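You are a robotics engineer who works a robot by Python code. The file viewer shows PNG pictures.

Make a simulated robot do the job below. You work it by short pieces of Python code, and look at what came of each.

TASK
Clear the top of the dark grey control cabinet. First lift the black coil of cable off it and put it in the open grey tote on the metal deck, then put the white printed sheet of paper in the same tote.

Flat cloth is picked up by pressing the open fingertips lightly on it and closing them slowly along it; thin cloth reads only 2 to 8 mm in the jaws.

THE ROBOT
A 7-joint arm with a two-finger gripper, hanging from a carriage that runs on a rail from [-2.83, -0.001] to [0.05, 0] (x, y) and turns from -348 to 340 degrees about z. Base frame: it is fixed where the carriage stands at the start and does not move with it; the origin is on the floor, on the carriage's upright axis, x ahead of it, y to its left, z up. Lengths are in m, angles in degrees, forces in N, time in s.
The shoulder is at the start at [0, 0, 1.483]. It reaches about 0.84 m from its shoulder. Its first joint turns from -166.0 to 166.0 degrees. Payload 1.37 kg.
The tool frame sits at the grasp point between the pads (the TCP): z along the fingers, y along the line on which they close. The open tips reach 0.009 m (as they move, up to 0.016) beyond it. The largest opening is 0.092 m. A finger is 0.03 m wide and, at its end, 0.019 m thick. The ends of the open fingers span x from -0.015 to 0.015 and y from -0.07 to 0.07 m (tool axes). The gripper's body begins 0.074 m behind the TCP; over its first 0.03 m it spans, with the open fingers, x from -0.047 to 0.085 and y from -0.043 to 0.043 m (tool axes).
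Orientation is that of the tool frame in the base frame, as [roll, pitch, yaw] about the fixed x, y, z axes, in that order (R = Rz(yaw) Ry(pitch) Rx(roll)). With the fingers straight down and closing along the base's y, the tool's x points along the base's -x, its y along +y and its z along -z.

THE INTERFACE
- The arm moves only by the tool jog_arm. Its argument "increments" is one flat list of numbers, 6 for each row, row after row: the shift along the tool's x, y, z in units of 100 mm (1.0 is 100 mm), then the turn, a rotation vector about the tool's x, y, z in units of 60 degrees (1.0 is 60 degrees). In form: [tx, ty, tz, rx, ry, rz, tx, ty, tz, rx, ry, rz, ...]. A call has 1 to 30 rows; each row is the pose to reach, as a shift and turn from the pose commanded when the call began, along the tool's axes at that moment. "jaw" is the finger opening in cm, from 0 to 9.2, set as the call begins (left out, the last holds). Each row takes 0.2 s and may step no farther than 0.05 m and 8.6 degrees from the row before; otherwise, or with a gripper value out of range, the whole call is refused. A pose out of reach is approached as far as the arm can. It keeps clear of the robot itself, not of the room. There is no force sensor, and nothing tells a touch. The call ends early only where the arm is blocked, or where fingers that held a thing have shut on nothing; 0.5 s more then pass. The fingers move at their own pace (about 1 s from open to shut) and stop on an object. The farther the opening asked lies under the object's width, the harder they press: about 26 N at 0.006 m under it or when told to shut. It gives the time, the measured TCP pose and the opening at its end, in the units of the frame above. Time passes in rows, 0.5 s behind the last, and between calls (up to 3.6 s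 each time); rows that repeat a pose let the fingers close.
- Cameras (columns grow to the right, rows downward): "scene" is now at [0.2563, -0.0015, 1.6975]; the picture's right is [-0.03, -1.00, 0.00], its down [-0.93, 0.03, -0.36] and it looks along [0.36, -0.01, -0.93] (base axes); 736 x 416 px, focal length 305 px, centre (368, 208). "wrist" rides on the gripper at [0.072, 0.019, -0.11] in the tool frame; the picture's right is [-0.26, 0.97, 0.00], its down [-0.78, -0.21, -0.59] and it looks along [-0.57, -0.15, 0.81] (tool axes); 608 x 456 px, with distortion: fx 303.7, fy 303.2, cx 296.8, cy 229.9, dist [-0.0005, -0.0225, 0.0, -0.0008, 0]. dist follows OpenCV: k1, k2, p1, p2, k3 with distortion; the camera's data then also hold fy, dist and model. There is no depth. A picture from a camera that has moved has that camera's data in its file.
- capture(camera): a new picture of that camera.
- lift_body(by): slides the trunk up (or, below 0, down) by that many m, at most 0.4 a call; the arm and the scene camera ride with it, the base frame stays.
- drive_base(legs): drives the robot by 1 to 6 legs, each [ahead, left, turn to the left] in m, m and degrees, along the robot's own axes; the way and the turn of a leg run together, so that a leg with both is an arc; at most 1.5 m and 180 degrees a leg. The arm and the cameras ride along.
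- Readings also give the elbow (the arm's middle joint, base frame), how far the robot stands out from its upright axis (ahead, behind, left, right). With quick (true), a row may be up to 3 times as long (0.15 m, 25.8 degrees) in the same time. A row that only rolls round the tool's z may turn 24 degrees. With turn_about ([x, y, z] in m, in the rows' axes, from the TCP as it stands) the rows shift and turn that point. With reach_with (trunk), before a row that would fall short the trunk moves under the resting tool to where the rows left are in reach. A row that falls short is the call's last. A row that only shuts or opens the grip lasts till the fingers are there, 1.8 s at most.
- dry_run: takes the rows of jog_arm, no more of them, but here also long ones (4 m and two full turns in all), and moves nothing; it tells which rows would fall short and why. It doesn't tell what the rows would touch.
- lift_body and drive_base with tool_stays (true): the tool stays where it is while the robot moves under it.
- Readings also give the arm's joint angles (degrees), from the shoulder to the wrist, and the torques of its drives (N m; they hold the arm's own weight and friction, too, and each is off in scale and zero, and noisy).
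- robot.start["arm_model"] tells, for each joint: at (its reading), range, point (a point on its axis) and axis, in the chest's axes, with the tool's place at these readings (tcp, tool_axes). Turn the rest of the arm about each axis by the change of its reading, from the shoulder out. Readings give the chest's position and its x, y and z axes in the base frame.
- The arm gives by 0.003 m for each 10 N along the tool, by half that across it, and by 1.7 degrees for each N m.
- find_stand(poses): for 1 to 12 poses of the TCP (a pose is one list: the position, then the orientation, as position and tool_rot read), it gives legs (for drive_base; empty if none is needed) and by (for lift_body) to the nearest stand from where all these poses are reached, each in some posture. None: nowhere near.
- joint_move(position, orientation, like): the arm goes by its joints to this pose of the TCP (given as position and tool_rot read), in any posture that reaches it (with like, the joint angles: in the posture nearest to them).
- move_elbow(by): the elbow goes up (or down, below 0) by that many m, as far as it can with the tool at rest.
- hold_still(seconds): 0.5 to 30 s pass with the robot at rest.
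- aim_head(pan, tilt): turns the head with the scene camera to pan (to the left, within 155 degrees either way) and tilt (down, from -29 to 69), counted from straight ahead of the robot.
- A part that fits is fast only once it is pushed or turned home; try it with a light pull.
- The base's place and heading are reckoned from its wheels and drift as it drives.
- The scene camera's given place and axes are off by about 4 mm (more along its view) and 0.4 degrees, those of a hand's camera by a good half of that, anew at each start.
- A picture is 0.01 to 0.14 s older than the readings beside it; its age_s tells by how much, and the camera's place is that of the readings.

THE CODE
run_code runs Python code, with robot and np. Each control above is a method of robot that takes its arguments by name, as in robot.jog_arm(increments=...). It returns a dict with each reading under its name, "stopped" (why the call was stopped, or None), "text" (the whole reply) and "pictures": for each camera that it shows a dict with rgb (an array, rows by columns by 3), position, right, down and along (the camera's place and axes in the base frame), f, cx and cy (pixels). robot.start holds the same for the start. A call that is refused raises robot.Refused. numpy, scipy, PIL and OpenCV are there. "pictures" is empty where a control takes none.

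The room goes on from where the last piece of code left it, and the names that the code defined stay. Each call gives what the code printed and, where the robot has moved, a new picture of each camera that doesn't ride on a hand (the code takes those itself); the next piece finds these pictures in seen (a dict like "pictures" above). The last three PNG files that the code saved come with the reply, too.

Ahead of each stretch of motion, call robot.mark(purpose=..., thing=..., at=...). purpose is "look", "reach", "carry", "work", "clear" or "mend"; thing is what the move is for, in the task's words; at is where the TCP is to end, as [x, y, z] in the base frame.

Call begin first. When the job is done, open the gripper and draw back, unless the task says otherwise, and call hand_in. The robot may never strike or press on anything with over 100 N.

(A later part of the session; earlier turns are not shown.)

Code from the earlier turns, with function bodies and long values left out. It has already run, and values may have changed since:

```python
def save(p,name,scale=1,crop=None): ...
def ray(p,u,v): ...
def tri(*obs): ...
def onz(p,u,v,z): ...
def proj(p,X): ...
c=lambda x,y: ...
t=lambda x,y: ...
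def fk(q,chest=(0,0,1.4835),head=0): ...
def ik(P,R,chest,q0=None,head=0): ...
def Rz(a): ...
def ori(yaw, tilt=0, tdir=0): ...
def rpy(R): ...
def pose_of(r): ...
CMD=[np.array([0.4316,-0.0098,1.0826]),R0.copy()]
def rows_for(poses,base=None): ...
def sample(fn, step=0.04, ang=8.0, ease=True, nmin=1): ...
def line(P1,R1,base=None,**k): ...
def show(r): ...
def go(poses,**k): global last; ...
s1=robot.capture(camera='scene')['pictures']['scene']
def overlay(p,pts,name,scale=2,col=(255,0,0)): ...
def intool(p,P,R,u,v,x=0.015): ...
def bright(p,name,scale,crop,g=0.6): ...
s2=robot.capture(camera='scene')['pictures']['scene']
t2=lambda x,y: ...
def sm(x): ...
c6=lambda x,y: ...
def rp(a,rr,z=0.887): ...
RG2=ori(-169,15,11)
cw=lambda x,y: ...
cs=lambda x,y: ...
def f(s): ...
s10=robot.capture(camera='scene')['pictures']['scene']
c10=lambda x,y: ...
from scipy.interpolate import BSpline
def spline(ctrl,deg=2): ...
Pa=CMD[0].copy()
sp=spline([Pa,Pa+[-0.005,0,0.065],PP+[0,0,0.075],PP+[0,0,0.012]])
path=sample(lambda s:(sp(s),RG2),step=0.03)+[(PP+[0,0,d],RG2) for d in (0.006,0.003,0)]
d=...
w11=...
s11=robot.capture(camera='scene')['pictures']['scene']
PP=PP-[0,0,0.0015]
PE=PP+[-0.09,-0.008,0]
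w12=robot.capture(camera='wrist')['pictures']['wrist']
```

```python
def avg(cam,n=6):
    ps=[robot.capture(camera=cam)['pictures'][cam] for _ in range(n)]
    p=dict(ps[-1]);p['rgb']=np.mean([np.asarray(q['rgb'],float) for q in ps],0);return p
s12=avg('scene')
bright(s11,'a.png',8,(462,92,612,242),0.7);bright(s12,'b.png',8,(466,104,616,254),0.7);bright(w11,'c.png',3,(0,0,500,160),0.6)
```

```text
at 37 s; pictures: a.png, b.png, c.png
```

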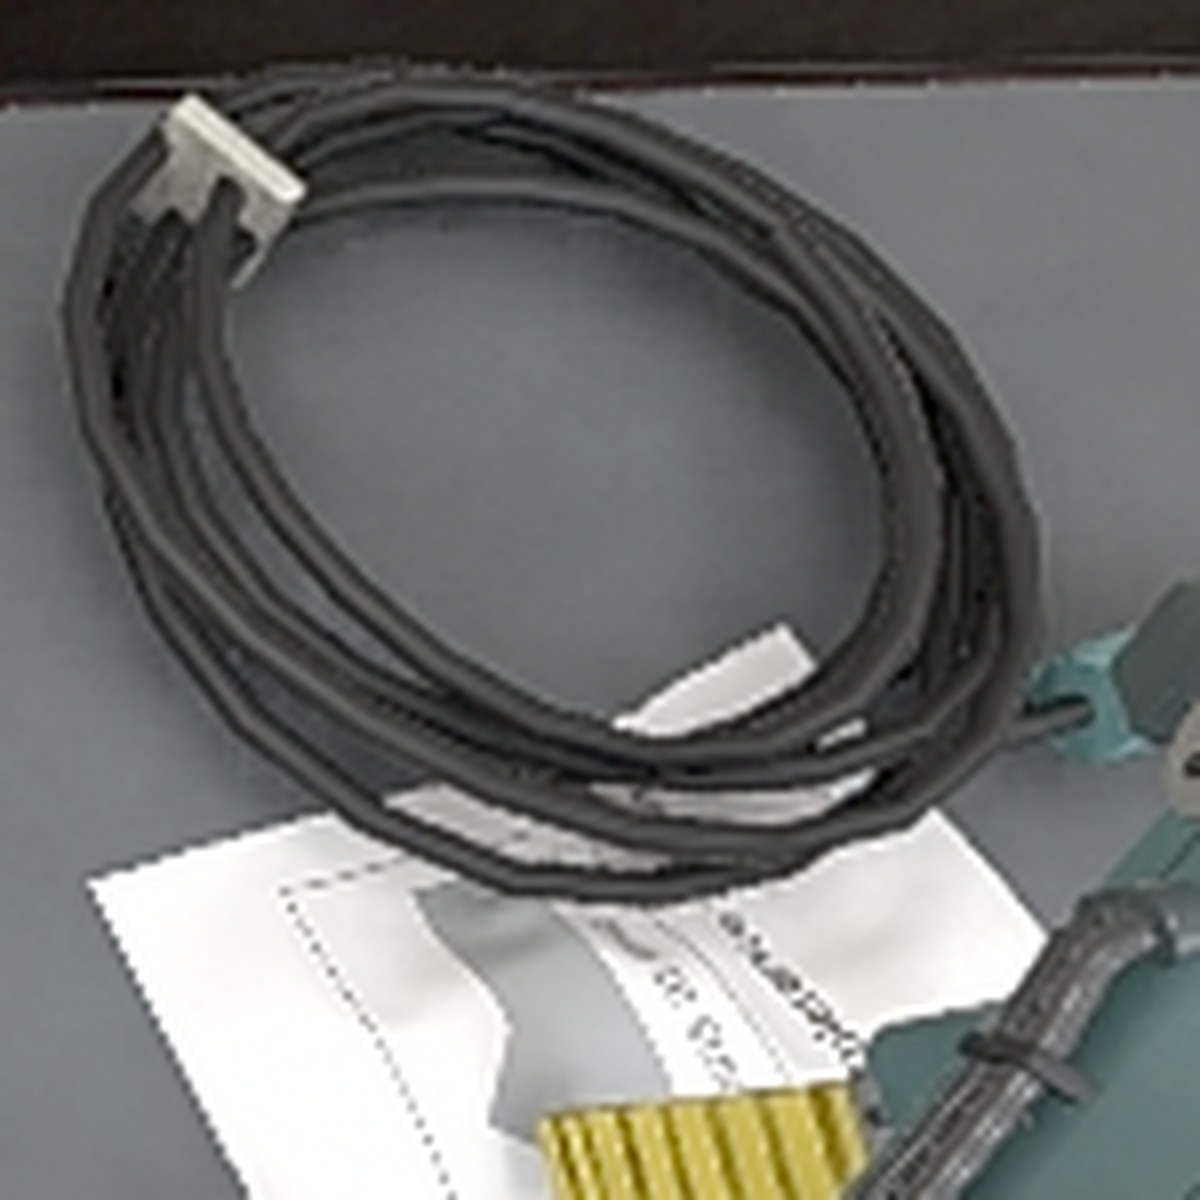

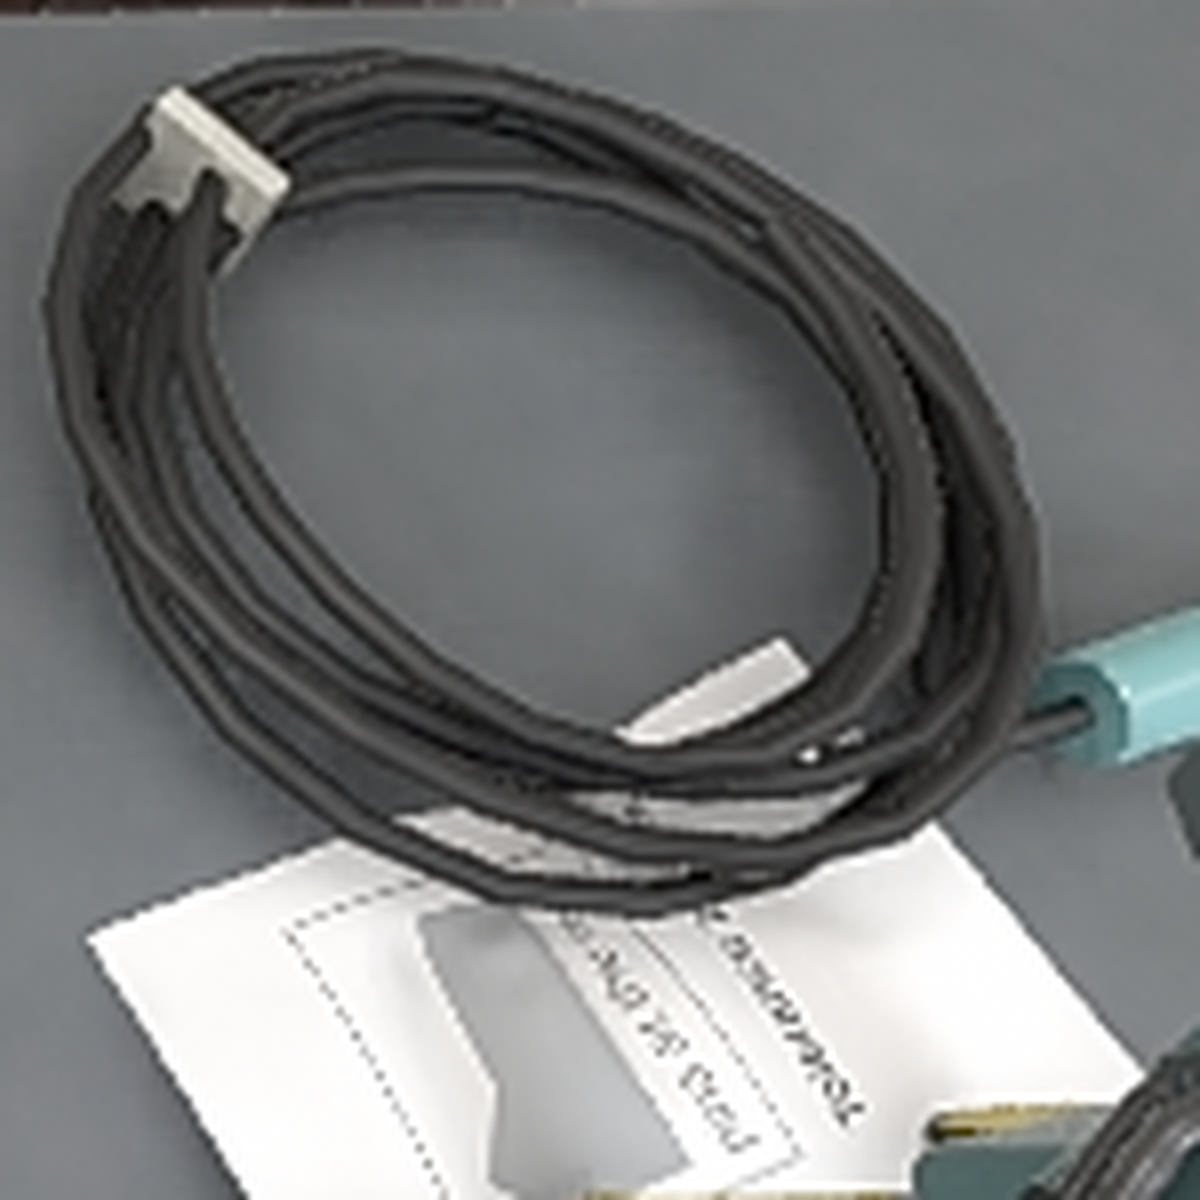

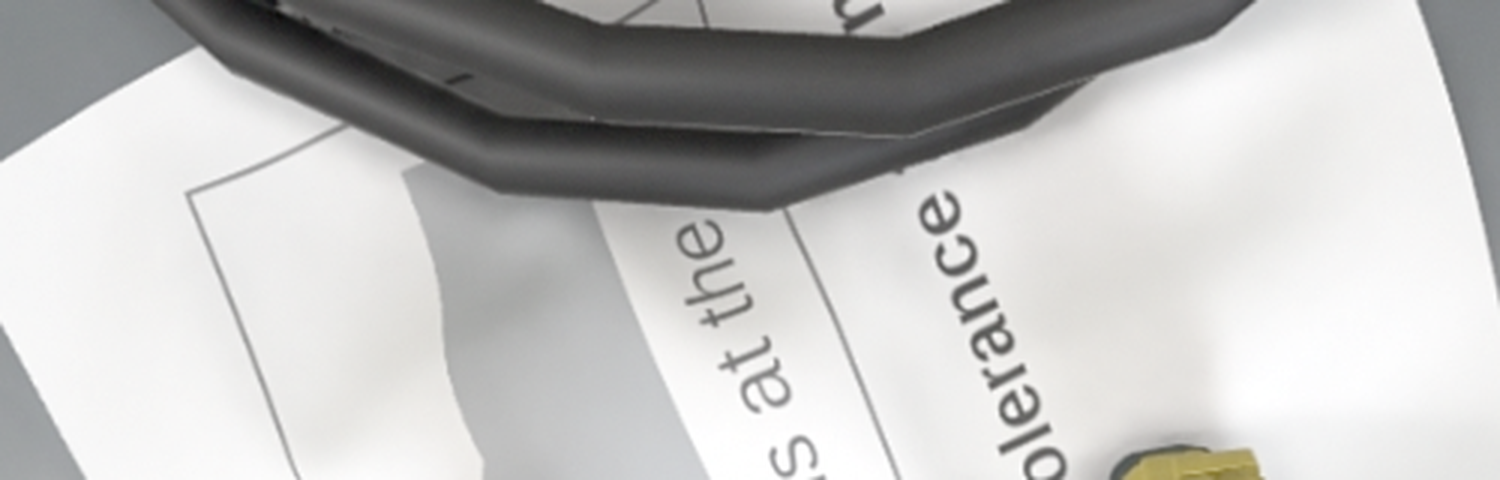

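```python
cb=lambda x,y:(466+x/8,104+y/8)
print([onz(s12,*cb(*px),z) for px,z in [((660,918),0.875),((500,902),0.875),((780,872),0.895),((590,830),0.87)]],[onz(w12,u/2,v/2,0.877) for u,v in[(290,42),(480,50)]])
SP=np.array([0.386,-0.342,0.8865]);RSP=ori(-90,10,0)
Pa=CMD[0].copy()
sp=spline([Pa,Pa+[0,0,0.028],SP+[0,0,0.022],SP+[0,0,0.005]])
def f(s):
    h=sm((s-0.12)/0.8);return sp(s),ori(-169+79*h,15-5*h,11-11*h)
path=sample(f,step=0.012,ang=8)+[(SP+[0,0,d],RSP) for d in (0.002,0)]
d=robot.dry_run(increments=rows_for(path))['text'];print(len(path),d)
print([p[0].round(3) for p in path[:4]])
```

```text
[array([ 0.4405, -0.3531,  0.875 ]), array([ 0.4455, -0.3157,  0.875 ]), array([ 0.4443, -0.3711,  0.895 ]), array([ 0.4653, -0.3447,  0.87  ])] [array([ 0.444, -0.311,  0.877]), array([ 0.4393, -0.3478,  0.877 ])]
15 every row is in reach
[array([ 0.36 , -0.366,  0.885]), array([ 0.362, -0.364,  0.897]), array([ 0.364, -0.362,  0.903]), array([ 0.367, -0.36 ,  0.906])]
at 37 s; pictures: scene
```

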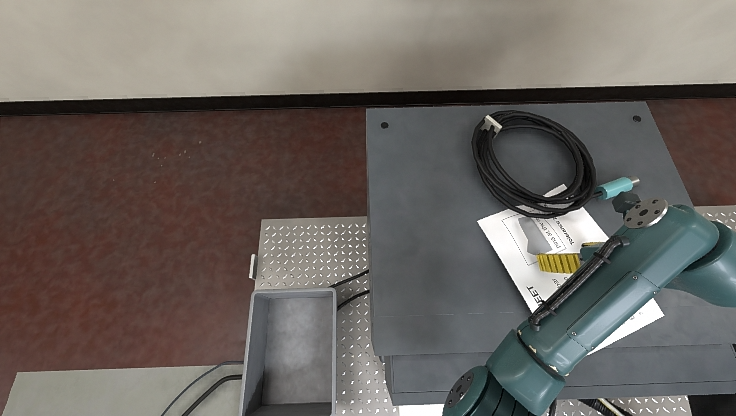

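```python
SP=np.array([0.393,-0.342,0.8865])
sp=spline([Pa,Pa+[0,0,0.028],SP+[0,0,0.022],SP+[0,0,0.005]])
path=sample(f,step=0.012,ang=8)+[(SP+[0,0,d],RSP) for d in (0.002,0)]
robot.mark(purpose='mend',thing='white printed sheet of paper',at=SP.tolist())
r=go(path[:2]);r=go(path[2:],jaw=2.0)
w13=robot.capture(camera='wrist')['pictures']['wrist'];bright(w13,'w13.png',2,None,0.9)
```

```text
{'stopped': None, 'clock': 37.5, 'position': [0.3619, -0.3653, 0.8977], 'tool_rot': [179.6, -14.8, 12.6], 'gripper_width': 0.0702, 'joint angles': [43.9, 26.6, 21.5, 74.7, 13.2, -113.7, 129.7], 'joint torques': [0.56, 15.98, 11.67, 7.14, -0.55, 0.03, -0.01], 'elbow': [0.1523, -0.1458, 0.9954], 'chest position': [-0.0007, -0.0001, 1.2128], 'trunk travel left (down, up)': [-0.252, 0.408]}
{'stopped': None, 'clock': 40.6, 'position': [0.3933, -0.342, 0.8872], 'tool_rot': [169.9, 0.1, 89.8], 'gripper_width': 0.021, 'joint angles': [37.0, 28.6, 19.7, 71.2, 6.3, -111.3, 55.8], 'joint torques': [1.1, 15.77, 11.87, 7.65, -0.73, 0.11, -0.02], 'elbow': [0.1705, -0.131, 0.9979], 'chest position': [-0.0008, -0.0, 1.2129], 'trunk travel left (down, up)': [-0.252, 0.408]}
at 41 s; pictures: scene, w13.png
```

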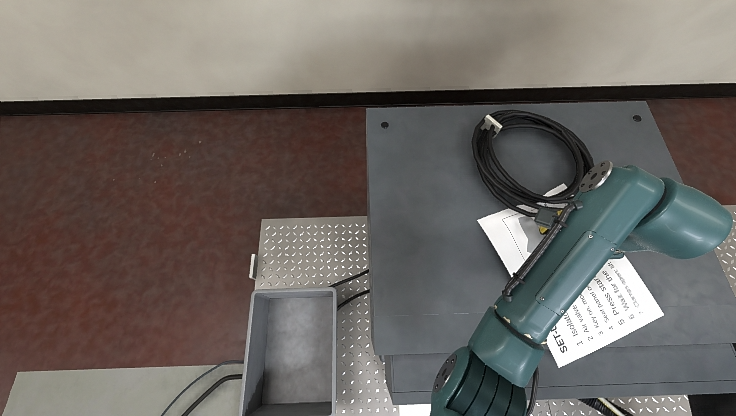

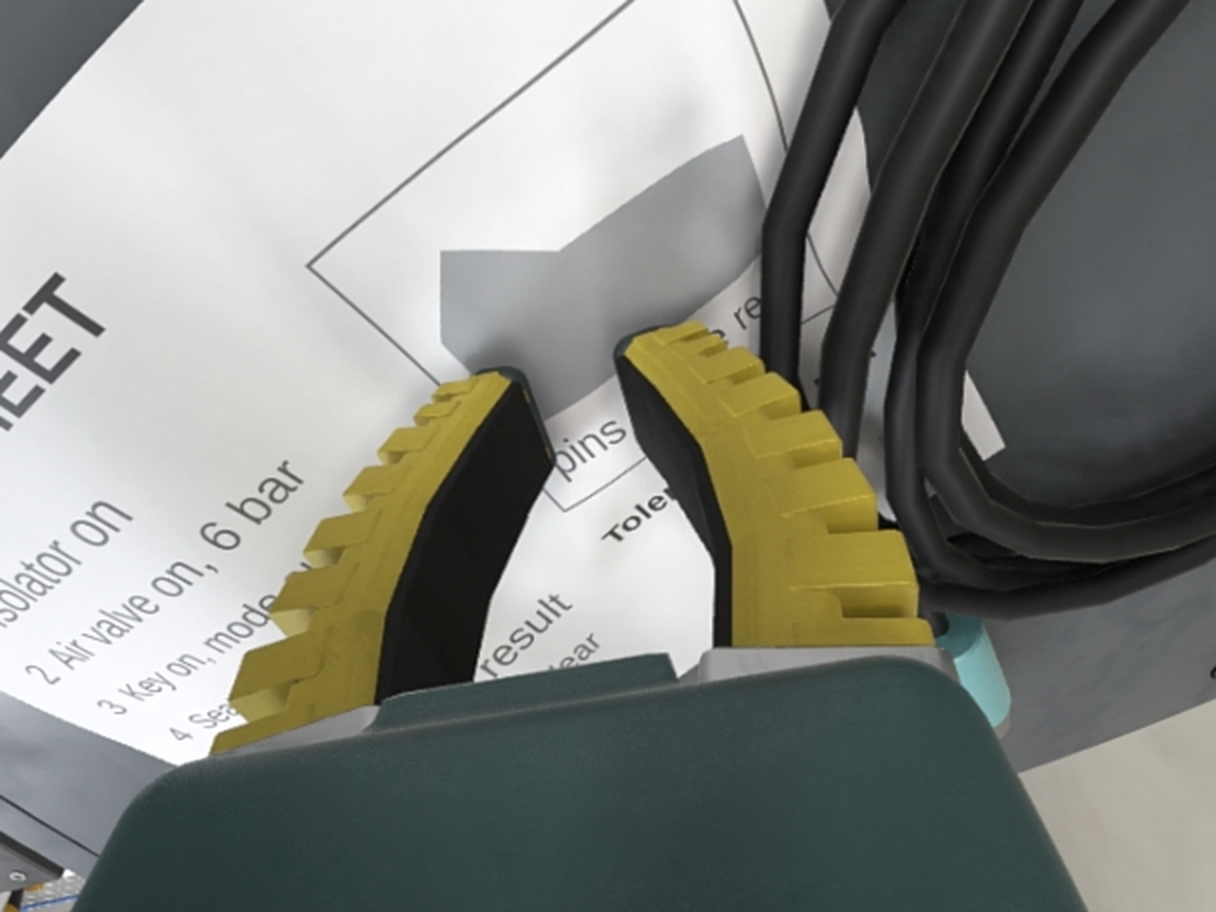

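```python
SP=SP-[0,0,0.0025]
r=go([(SP,RSP)])
r=go([(SP+[0.003*k,0,0],RSP) for k in (1,2,3,4)],jaw=8.0)
w14=robot.capture(camera='wrist')['pictures']['wrist'];bright(w14,'w14.png',2,None,0.9)
```

```text
{'stopped': None, 'clock': 41.1, 'position': [0.3924, -0.3424, 0.8835], 'tool_rot': [169.9, 0.1, 89.8], 'gripper_width': 0.021, 'joint angles': [37.0, 28.3, 19.6, 71.2, 6.4, -111.0, 55.7], 'joint torques': [1.04, 15.57, 11.86, 7.58, -0.74, -0.06, -0.02], 'elbow': [0.1683, -0.1278, 1.0009], 'chest position': [-0.0008, -0.0, 1.2129], 'trunk travel left (down, up)': [-0.252, 0.408]}
{'stopped': None, 'clock': 42.3, 'position': [0.4031, -0.3437, 0.8874], 'tool_rot': [170.5, 0.3, 89.7], 'gripper_width': 0.0802, 'joint angles': [36.1, 30.9, 18.8, 68.5, 5.7, -110.3, 56.4], 'joint torques': [-0.08, 13.87, 9.04, 5.51, -0.03, 0.64, 0.01], 'elbow': [0.1794, -0.1302, 1.0039], 'chest position': [-0.0009, -0.0002, 1.2129], 'trunk travel left (down, up)': [-0.252, 0.408]}
at 42 s; pictures: scene, w14.png
```

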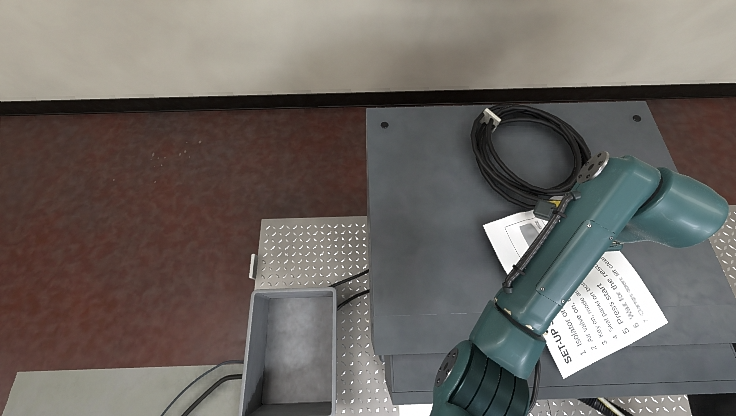

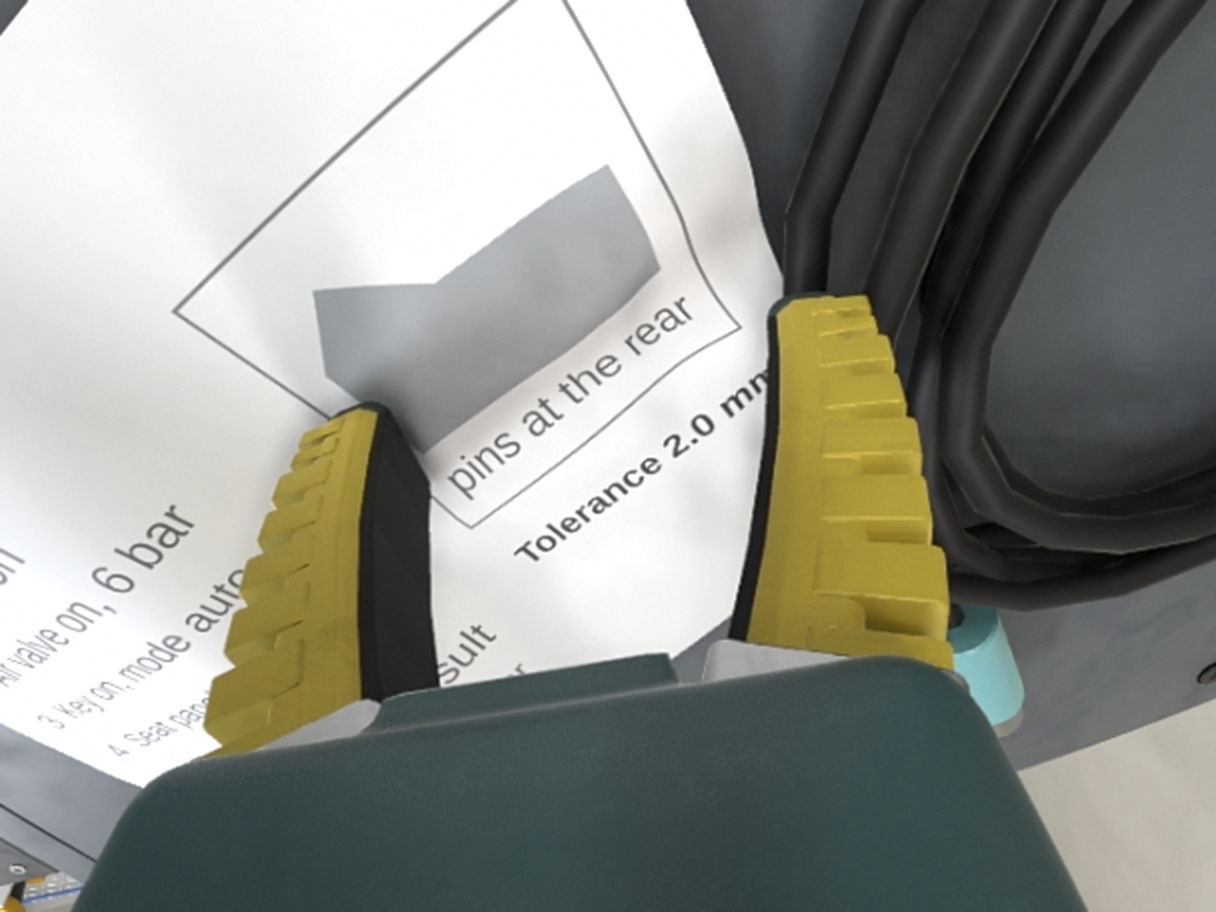

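```python
PE=CMD[0]+[-0.032,-0.008,0.0005]
robot.mark(purpose='mend',thing='white printed sheet of paper',at=PE.tolist())
r=go(line(PE,RSP,step=0.01))
w15=robot.capture(camera='wrist')['pictures']['wrist'];bright(w15,'w15.png',2,None,0.9)
s15=robot.capture(camera='scene')['pictures']['scene'];bright(s15,'s15.png',4,(440,90,700,400),0.9)
```

```text
{'stopped': None, 'clock': 43.7, 'position': [0.3743, -0.3507, 0.8872], 'tool_rot': [169.7, 0.4, 90.0], 'gripper_width': 0.0802, 'joint angles': [39.1, 26.3, 21.1, 73.4, 6.7, -112.6, 53.9], 'joint torques': [2.21, 13.22, 9.29, 5.68, -0.94, -0.36, -0.04], 'elbow': [0.1587, -0.1276, 0.9937], 'chest position': [-0.0002, -0.0001, 1.2129], 'trunk travel left (down, up)': [-0.252, 0.408]}
at 44 s; pictures: scene, w15.png, s15.png
```

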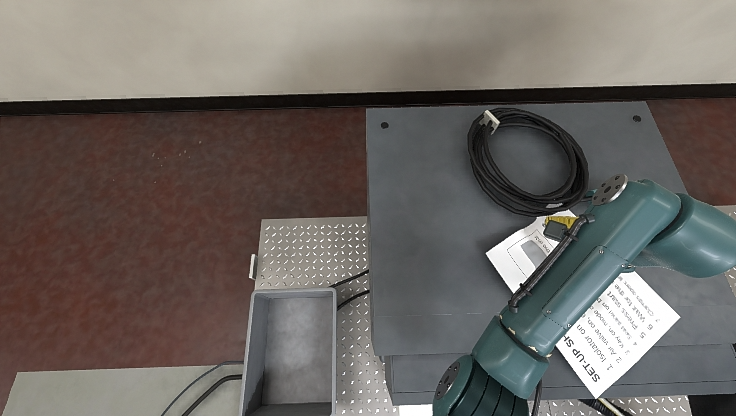

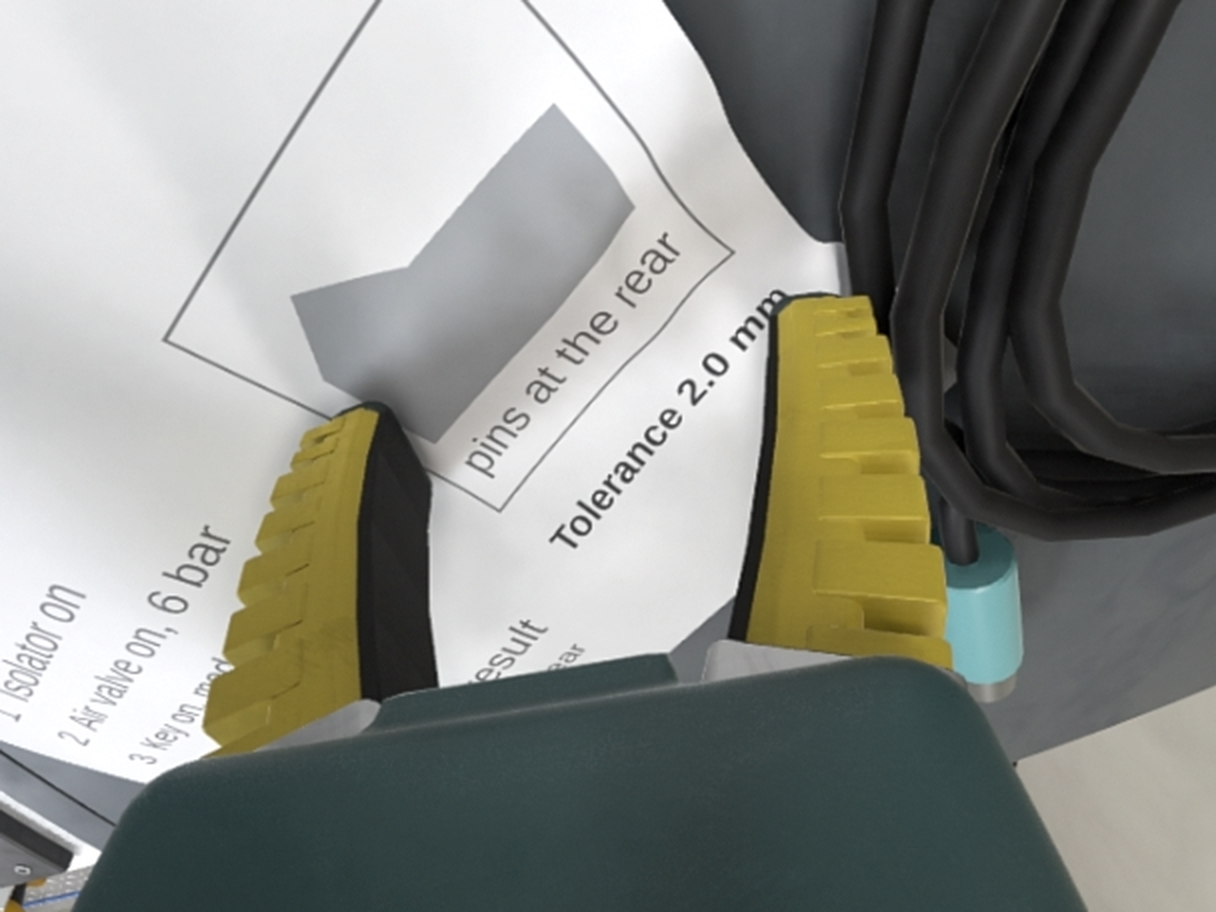

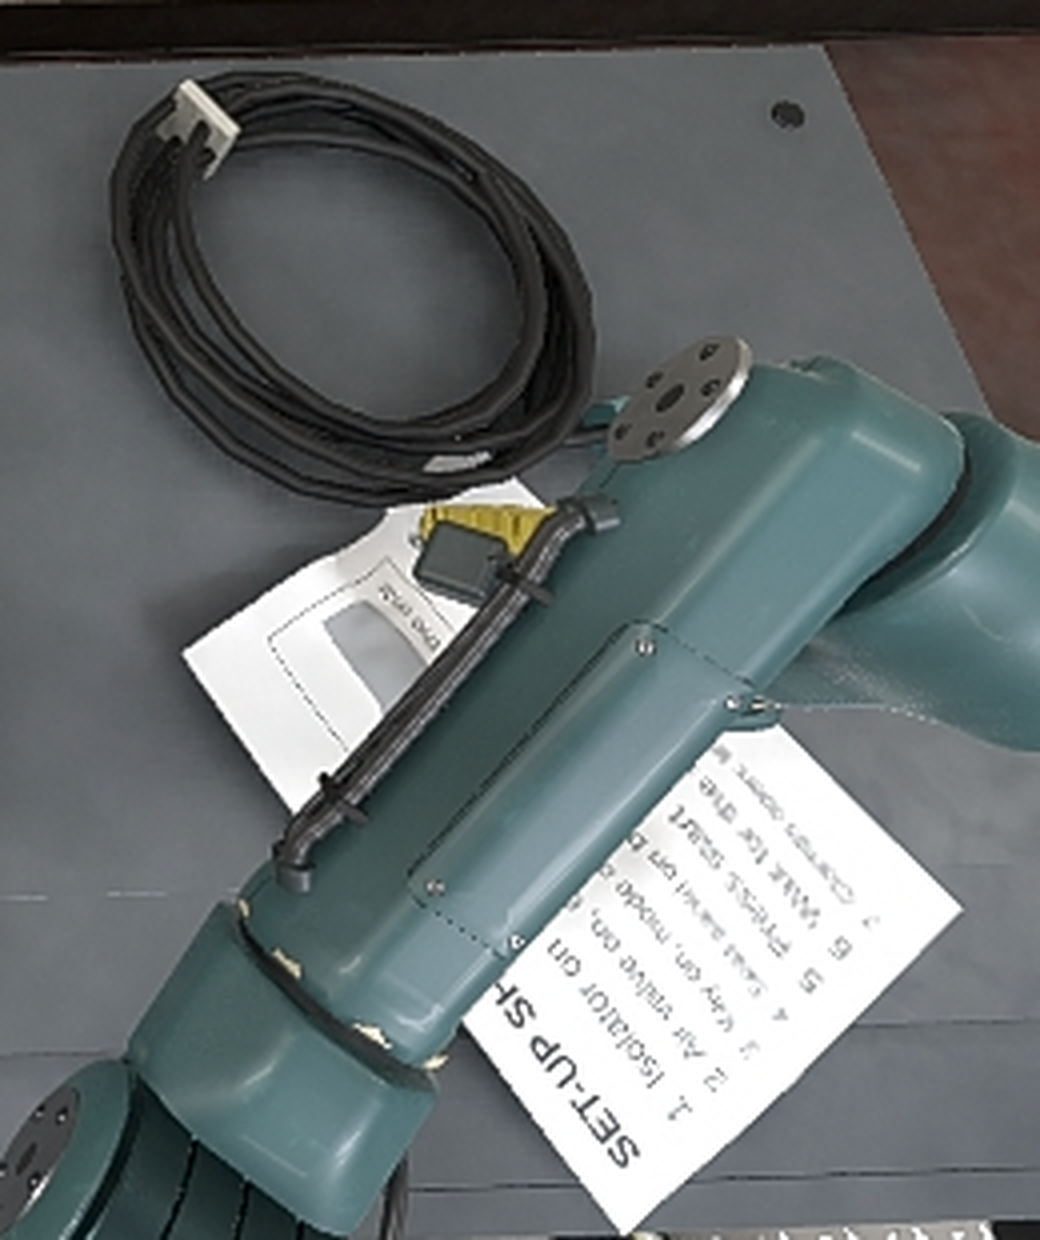

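```python
c15=lambda x,y:(440+x/4,90+y/4)
print(onz(w15,420,121,0.87),onz(w15,420,104,0.877),onz(s15,*c15(385,507),0.875))
SP=np.array([0.407,-0.343,0.883])
robot.mark(purpose='mend',thing='white printed sheet of paper',at=SP.tolist())
Pa=CMD[0].copy()
r=go([(Pa+[0,0,0.008],RSP),(Pa+[0.002,0,0.016],RSP)])
Pa=CMD[0].copy()
sp=spline([Pa,SP+[-0.004,0,0.02],SP+[0,0,0.003]])
r=go(sample(lambda s:(sp(s),RSP),step=0.009)+[(SP,RSP)],jaw=2.0)
r=go([(SP+[0.002*k,0,0.0003*min(k,3)],RSP) for k in (1,2,3,4)],jaw=8.6)
w16=robot.capture(camera='wrist')['pictures']['wrist'];bright(w16,'w16.png',2,None,0.9)
s16=robot.capture(camera='scene')['pictures']['scene'];bright(s16,'s16.png',4,(440,90,720,416),0.9)
```

```text
[ 0.4416 -0.3331  0.87  ] [ 0.4382 -0.323   0.877 ] [ 0.4451 -0.3305  0.875 ]
{'stopped': None, 'clock': 44.4, 'position': [0.3729, -0.3499, 0.901], 'tool_rot': [169.7, 0.3, 89.9], 'gripper_width': 0.0803, 'joint angles': [39.2, 27.0, 22.1, 73.7, 6.9, -114.5, 54.2], 'joint torques': [0.44, 15.81, 11.38, 7.09, -0.65, -0.02, 0.02], 'elbow': [0.1645, -0.1337, 0.9996], 'chest position': [-0.0007, -0.0001, 1.2129], 'trunk travel left (down, up)': [-0.252, 0.408]}
{'stopped': None, 'clock': 46.4, 'position': [0.4069, -0.3442, 0.8846], 'tool_rot': [169.8, 0.3, 89.9], 'gripper_width': 0.0212, 'joint angles': [36.2, 30.9, 19.0, 67.6, 6.2, -109.1, 56.3], 'joint torques': [0.73, 16.15, 11.27, 6.89, -0.59, 0.09, -0.01], 'elbow': [0.1777, -0.1307, 1.005], 'chest position': [-0.0008, -0.0001, 1.2129], 'trunk travel left (down, up)': [-0.252, 0.408]}
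{'stopped': None, 'clock': 47.5, 'position': [0.4123, -0.3439, 0.8858], 'tool_rot': [170.5, -0.2, 89.6], 'gripper_width': 0.0856, 'joint angles': [35.7, 32.7, 18.4, 65.7, 5.9, -109.1, 56.9], 'joint torques': [-0.64, 14.49, 10.31, 6.4, 0.18, 0.6, -0.06], 'elbow': [0.1835, -0.1347, 1.0123], 'chest position': [-0.001, -0.0003, 1.2129], 'trunk travel left (down, up)': [-0.252, 0.408]}
at 47 s; pictures: scene, w16.png, s16.png
```

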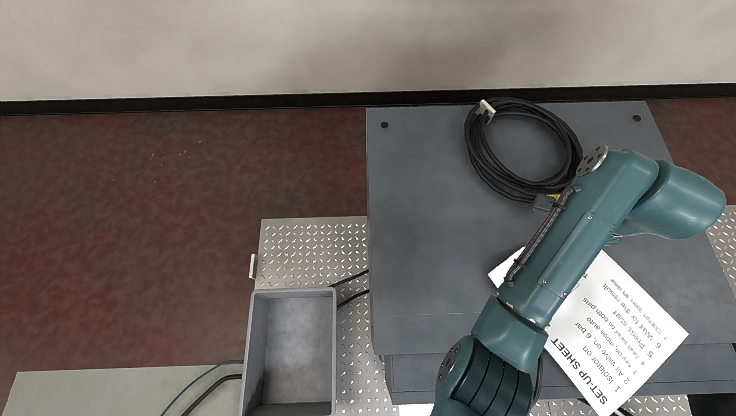

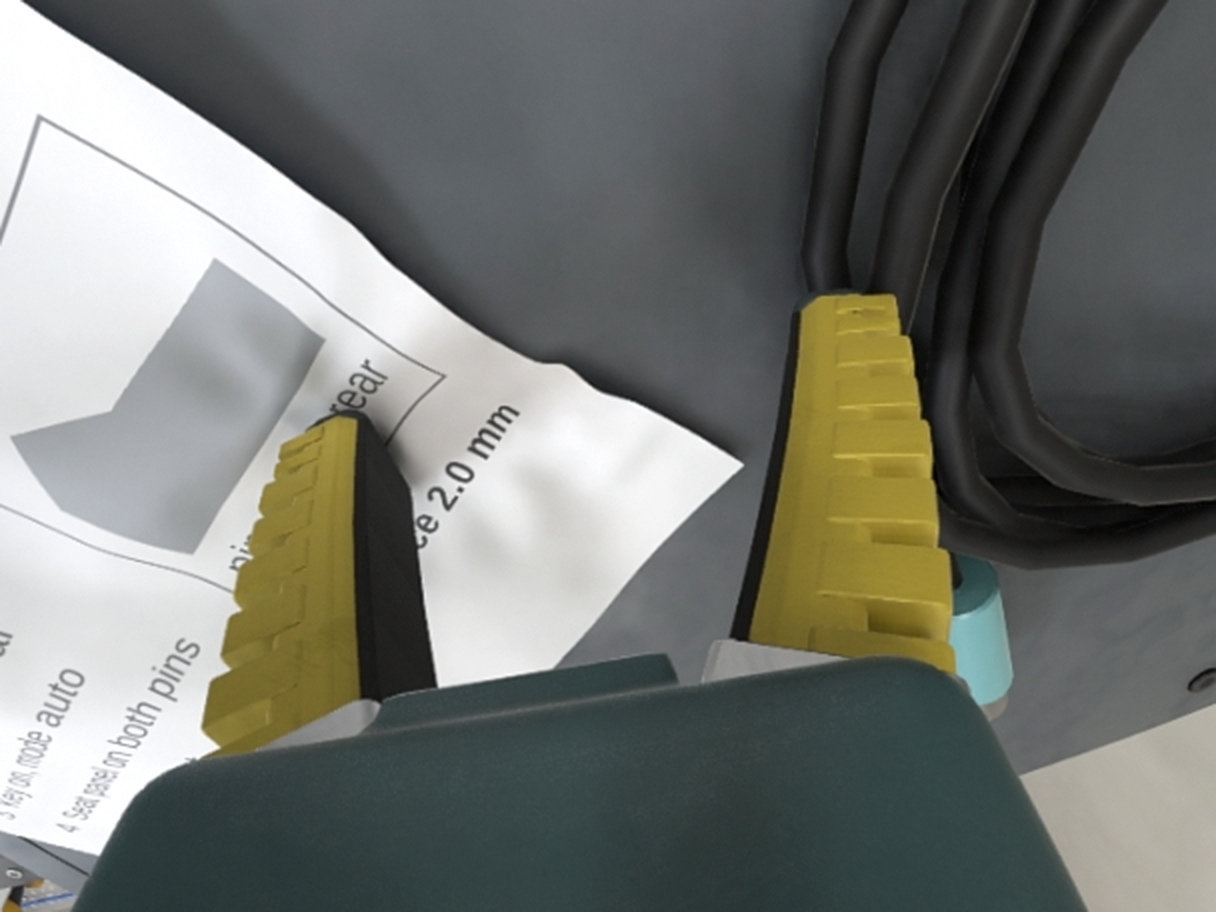

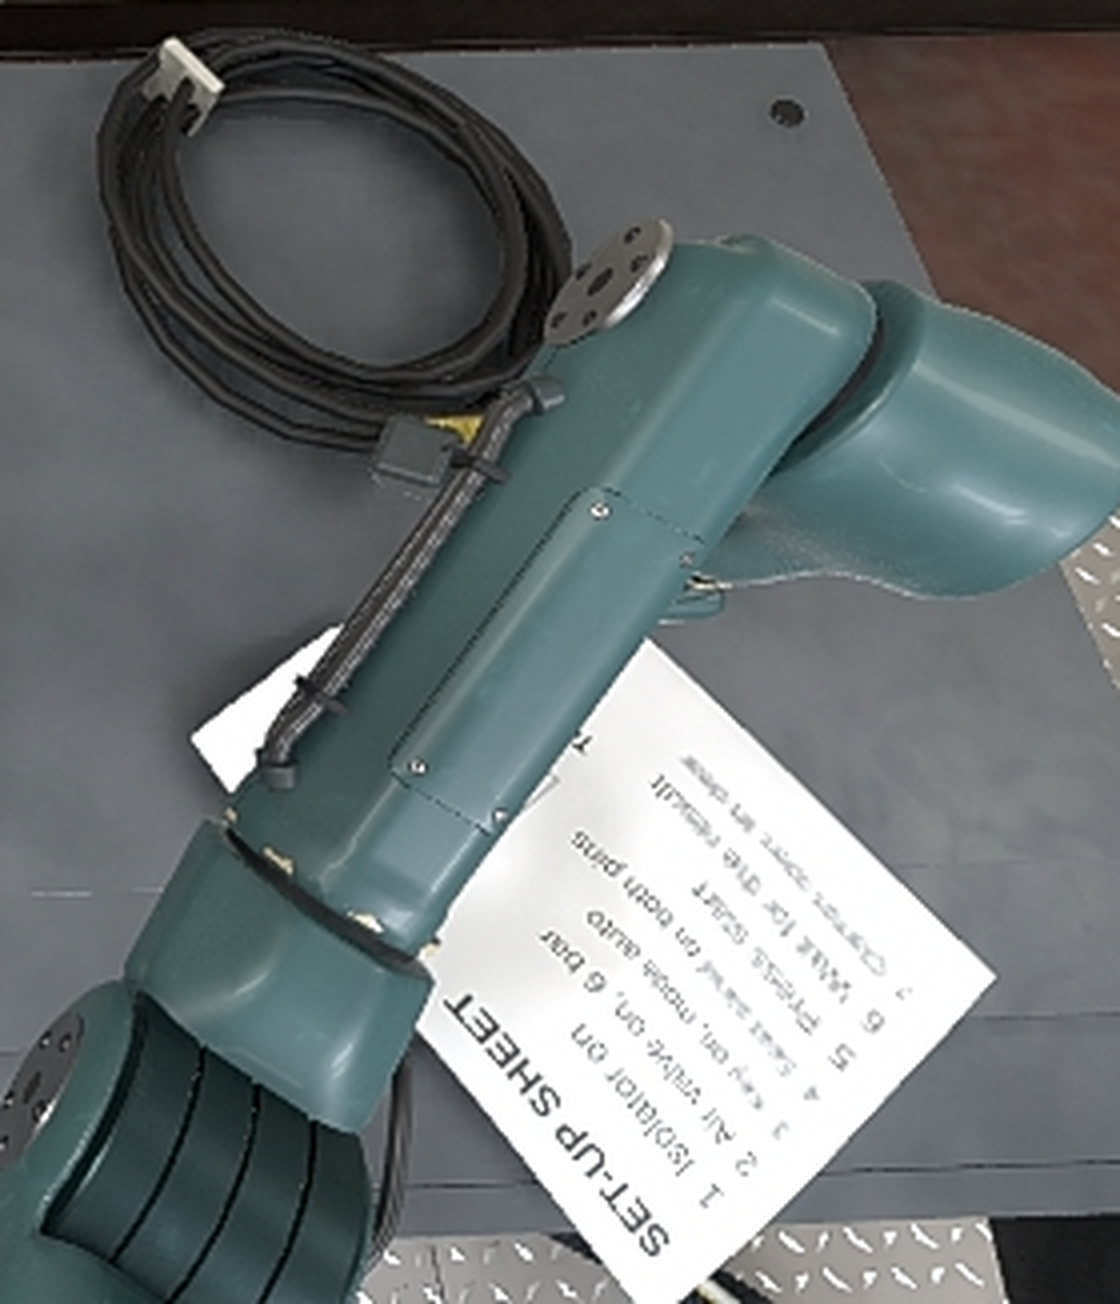

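```python
from scipy.ndimage import map_coordinates, gaussian_filter
from scipy.optimize import minimize
def gray(p): return np.asarray(p['rgb'],float).mean(2)
def projv(p,X,dp=0):
    X=X-(np.array(p['position'])+dp);z=X@p['along'];x=X@p['right']/z;y=X@p['down']/z
    if 'dist' in p:
        k1,k2,p1,p2,k3=p['dist'];r2=x*x+y*y;f=1+k1*r2+k2*r2*r2
        x,y=x*f+2*p1*x*y+p2*(r2+2*x*x),y*f+p1*(r2+2*y*y)+2*p2*x*y
    return p['cx']+p['f']*x,p['cy']+p.get('fy',p['f'])*y
def backv(p,u,v,z):
    d=np.outer((u-p['cx'])/p['f'],p['right'])+np.outer((v-p['cy'])/p['f'],p['down'])+p['along']
    return p['position']+d*((z-p['position'][2])/d[:,2])[:,None]
def hp(p): g=gray(p);return gaussian_filter(g,0.8)-gaussian_filter(g,4)
def ncc(pa,ga,pb,gb,boxes,z,dp=0):
    U=[];V=[]
    for b in boxes:
        u,v=np.meshgrid(np.arange(b[0],b[2]),np.arange(b[1],b[3]));U+=list(u.ravel());V+=list(v.ravel())
    U=np.array(U);V=np.array(V)
    u2,v2=projv(pb,backv(pa,U+.5,V+.5,z),dp)
    a=ga[V,U];b=map_coordinates(gb,[v2-.5,u2-.5],order=1,mode='nearest')
    return np.corrcoef(a,b)[0,1]
g1,g2=hp(s1),hp(s2)
floor=[(140,160,230,210),(20,136,340,146),(600,122,690,134)]
top=[(364,162,440,190),(384,225,425,275)]
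o=minimize(lambda d:-ncc(s1,g1,s2,g2,floor[:1],0,d/1000)-ncc(s1,g1,s2,g2,top,0.8675,d/1000),[0.5,0.5,-1.],method='Nelder-Mead',options=dict(initial_simplex=np.vstack([np.zeros(3),np.eye(3)*2])));print(o.x,o.fun)
dp=o.x/1000
for n,b in dict(deck=[(280,240,340,288)],rimL=[(270,300,276,330)],rimF=[(276,294,330,300)],floor=floor[:1]).items():
    zs=np.arange(-0.1,0.5,0.005);cs_=[ncc(s1,g1,s2,g2,b,z,dp) for z in zs];print(n,round(zs[np.argmax(cs_)],3),round(max(cs_),2))
s2c=dict(s2);s2c['position']=s2['position']+dp
print('rim FL in',tri((s1,*t(133,399)),(s2c,*t2(124,366))))
print('floor NL',tri((s1,*t(160,849)),(s2c,*t2(162,921))))
print('rim NR in',tri((s1,*t(446,894)),(s2c,*t2(509,974))))
```

```text
[-1.44045926 -0.16901671  0.68137091] -1.9326166665235056
deck 0.125 0.92
rimL 0.3 0.96
rimF 0.29 0.93
floor 0.0 0.97
rim FL in (array([0.3716, 0.3827, 0.3537]), [0.0003, 0.0003])
floor NL (array([0.0089, 0.3794, 0.1739]), [0.0006, 0.0006])
rim NR in (array([-0.0296,  0.1312,  0.179 ]), [0.0013, 0.0013])
at 47 s; pictures: none, as the robot has not moved
```

```python
c16=lambda x,y:(440+x/4,90+y/4)
outer=[((100,130),.9),((112,245),.89),((150,325),.875),((205,392),.875),((285,438),.875),((370,450),.875),((570,260),.885),((490,110),.895),((400,58),.895),((280,28),.895),((175,40),.9),((135,62),.9)]
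inner=[((180,160),.9),((205,235),.9),((255,305),.895),((330,355),.895),((400,368),.895),((470,335),.9),((498,260),.89),((455,160),.875),((330,108),.875),((230,108),.875)]
O=np.array([onz(s16,*c16(*p),z) for p,z in outer]);I=np.array([onz(s16,*c16(*p),z) for p,z in inner]);print(O[:,:2],I[:,:2])
print('plug',onz(w16,497,358,0.877),'near',onz(w16,401,128,0.877),onz(w16,414,32,0.877))
def circ(Q):
    A=np.c_[2*Q[:,:2],np.ones(len(Q))];x=np.linalg.lstsq(A,(Q[:,:2]**2).sum(1),rcond=None)[0];return x[:2],np.sqrt(x[2]+x[:2]@x[:2])
print(circ(O),circ(I))
```

```text
[[ 0.6466 -0.2146]
 [ 0.5835 -0.2147]
 [ 0.5451 -0.2332]
 [ 0.5069 -0.2547]
 [ 0.4811 -0.2897]
 [ 0.4736 -0.33  ]
 [ 0.5714 -0.4498]
 [ 0.6575 -0.4249]
 [ 0.6926 -0.3851]
 [ 0.7145 -0.3243]
 [ 0.7036 -0.2632]
 [ 0.6897 -0.2395]] [[ 0.6269 -0.2532]
 [ 0.5819 -0.2583]
 [ 0.5443 -0.2785]
 [ 0.5159 -0.3098]
 [ 0.508  -0.3422]
 [ 0.5224 -0.3771]
 [ 0.5695 -0.4091]
 [ 0.6406 -0.4135]
 [ 0.6762 -0.3532]
 [ 0.6777 -0.2982]]
plug [ 0.5344 -0.5431  0.877 ] near [ 0.4665 -0.3231  0.877 ] [ 0.4742 -0.2897  0.877 ]
(array([ 0.59754946, -0.32747972]), np.float64(0.11900969246419829)) (array([ 0.5979736 , -0.33644111]), np.float64(0.08448138572358624))
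at 47 s; pictures: none, as the robot has not moved
```

```python
G3=np.array([0.524,-0.264,0.8865]);RG3=ori(-140)
Pa=CMD[0].copy()
sp=spline([Pa,Pa+[-0.008,0,0.03],Pa+[0.01,0.01,0.075],G3+[0,0,0.075],G3])
def f(s):
    h=sm((s-0.15)/0.65);return sp(s),ori(-90-50*h,10*(1-h),0)
path=sample(f,step=0.025,ang=8)
d=robot.dry_run(increments=rows_for(path))['text'];print(len(path),d)
if d.startswith('every'):
    robot.mark(purpose='reach',thing='black coil of cable',at=G3.tolist())
    r=go(path,jaw=7.5)
    w17=robot.capture(camera='wrist')['pictures']['wrist'];bright(w17,'w17.png',2,None,0.8)
```

```text
13 every row is in reach
{'stopped': None, 'clock': 50.4, 'position': [0.5241, -0.2627, 0.8868], 'tool_rot': [-179.8, 0.1, 40.0], 'gripper_width': 0.0752, 'joint angles': [20.8, 58.6, 9.0, 30.1, 0.0, -97.9, 119.2], 'joint torques': [0.58, 20.09, 12.98, 7.92, -0.99, -0.15, -0.01], 'elbow': [0.2726, -0.1001, 1.1051], 'chest position': [-0.0008, -0.0, 1.2129], 'trunk travel left (down, up)': [-0.252, 0.408]}
at 50 s; pictures: scene, w17.png
```

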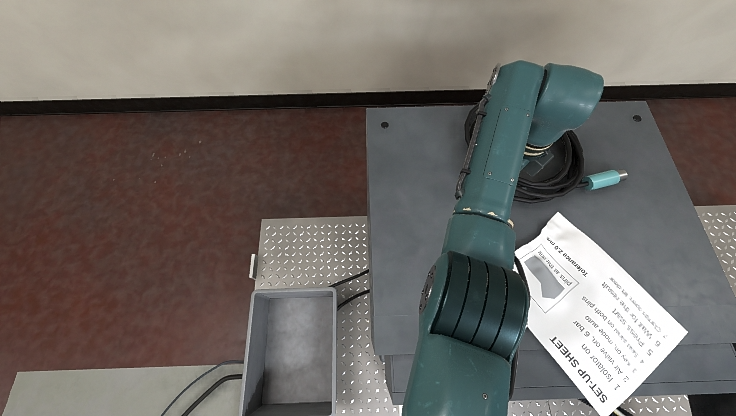

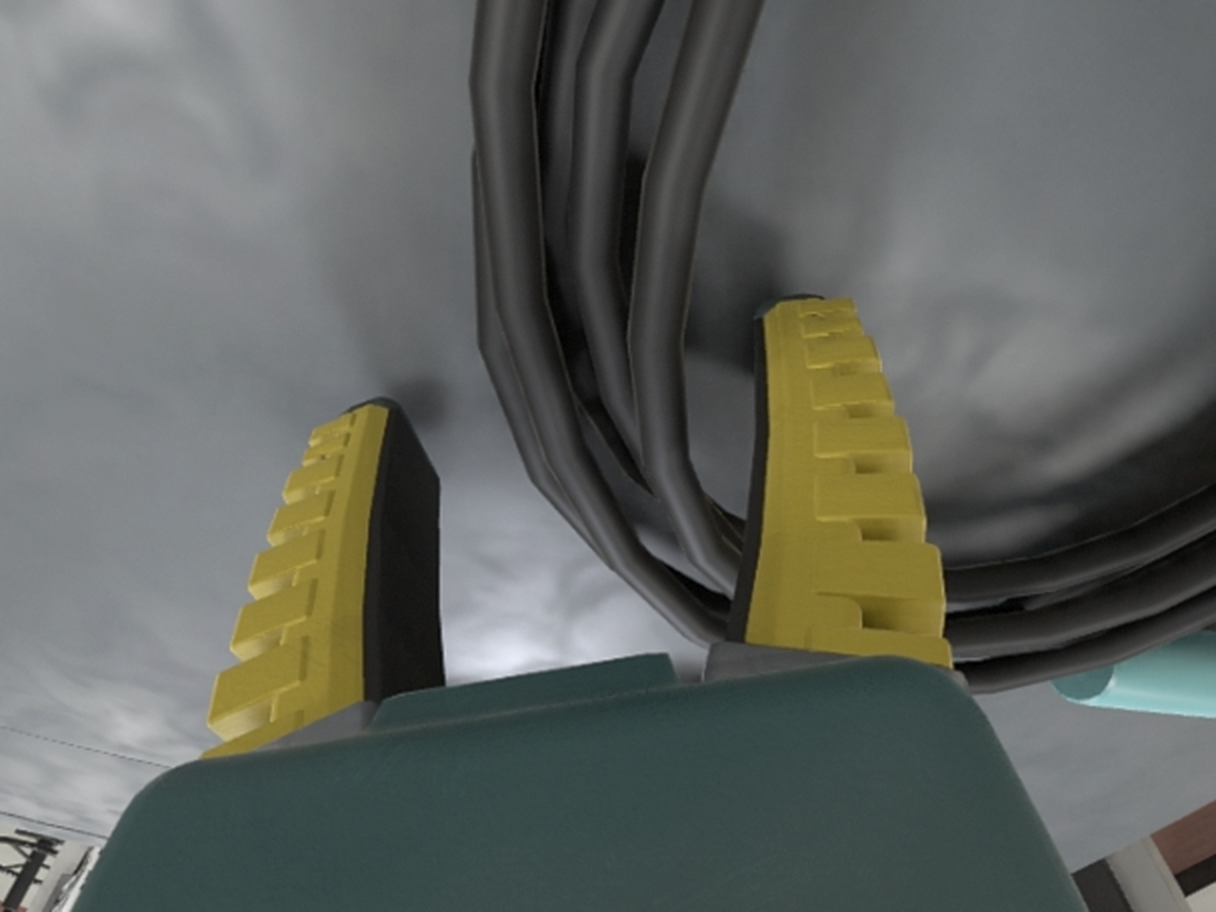

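```python
G3=G3-[0,0,0.0015]
r=go([(G3,RG3)],jaw=0)
s18=robot.capture(camera='scene')['pictures']['scene'];w18=robot.capture(camera='wrist')['pictures']['wrist']
Pg,Rg=pose_of(r)
PLUG=onz(s18,627,173.5,0.877);print(PLUG)
coil=np.vstack([O+[-0.003,0.001,0],PLUG+[0.008,0,0],PLUG-[0.01,0,0],[0.478,-0.38,0.875],[0.495,-0.46,0.875],[0.515,-0.535,0.875],[0.61,-0.446,0.885]])
coilT=(coil-Pg)@Rg
body=np.array([[x,y,-0.08] for x in(-0.047,0.047) for y in(-0.043,0.043)]+[[0.09,0.04,-0.11],[0.09,0,-0.11]]+[[x,y,0] for x in(-.015,.015) for y in(-0.055,0.055)])
for yaw in (-70,-66,-62,-58,-54,-50):
    W=np.vstack([coilT,body])@ori(yaw).T;lo,hi=W.min(0)[:2],W.max(0)[:2]
    print(yaw,'size',(hi-lo).round(3),'TCP',(np.array([0.188,0.255])-(lo+hi)/2).round(3))
```

```text
{'stopped': None, 'clock': 51.4, 'position': [0.525, -0.2656, 0.886], 'tool_rot': [-179.8, -0.2, 40.2], 'gripper_width': 0.0269, 'joint angles': [20.9, 58.9, 8.7, 29.8, 0.1, -97.5, 118.9], 'joint torques': [0.22, 18.92, 12.17, 7.26, -0.7, -0.64, 0.06], 'elbow': [0.273, -0.104, 1.1059], 'chest position': [-0.0004, -0.0003, 1.2129], 'trunk travel left (down, up)': [-0.252, 0.408]}
[ 0.5317 -0.5346  0.877 ]
-70 size [0.314 0.268] TCP [0.088 0.223]
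-66 size [0.321 0.254] TCP [0.086 0.213]
-62 size [0.326 0.243] TCP [0.085 0.204]
-58 size [0.33  0.239] TCP [0.084 0.198]
-54 size [0.332 0.245] TCP [0.085 0.196]
-50 size [0.333 0.25 ] TCP [0.085 0.194]
at 51 s; pictures: scene
```

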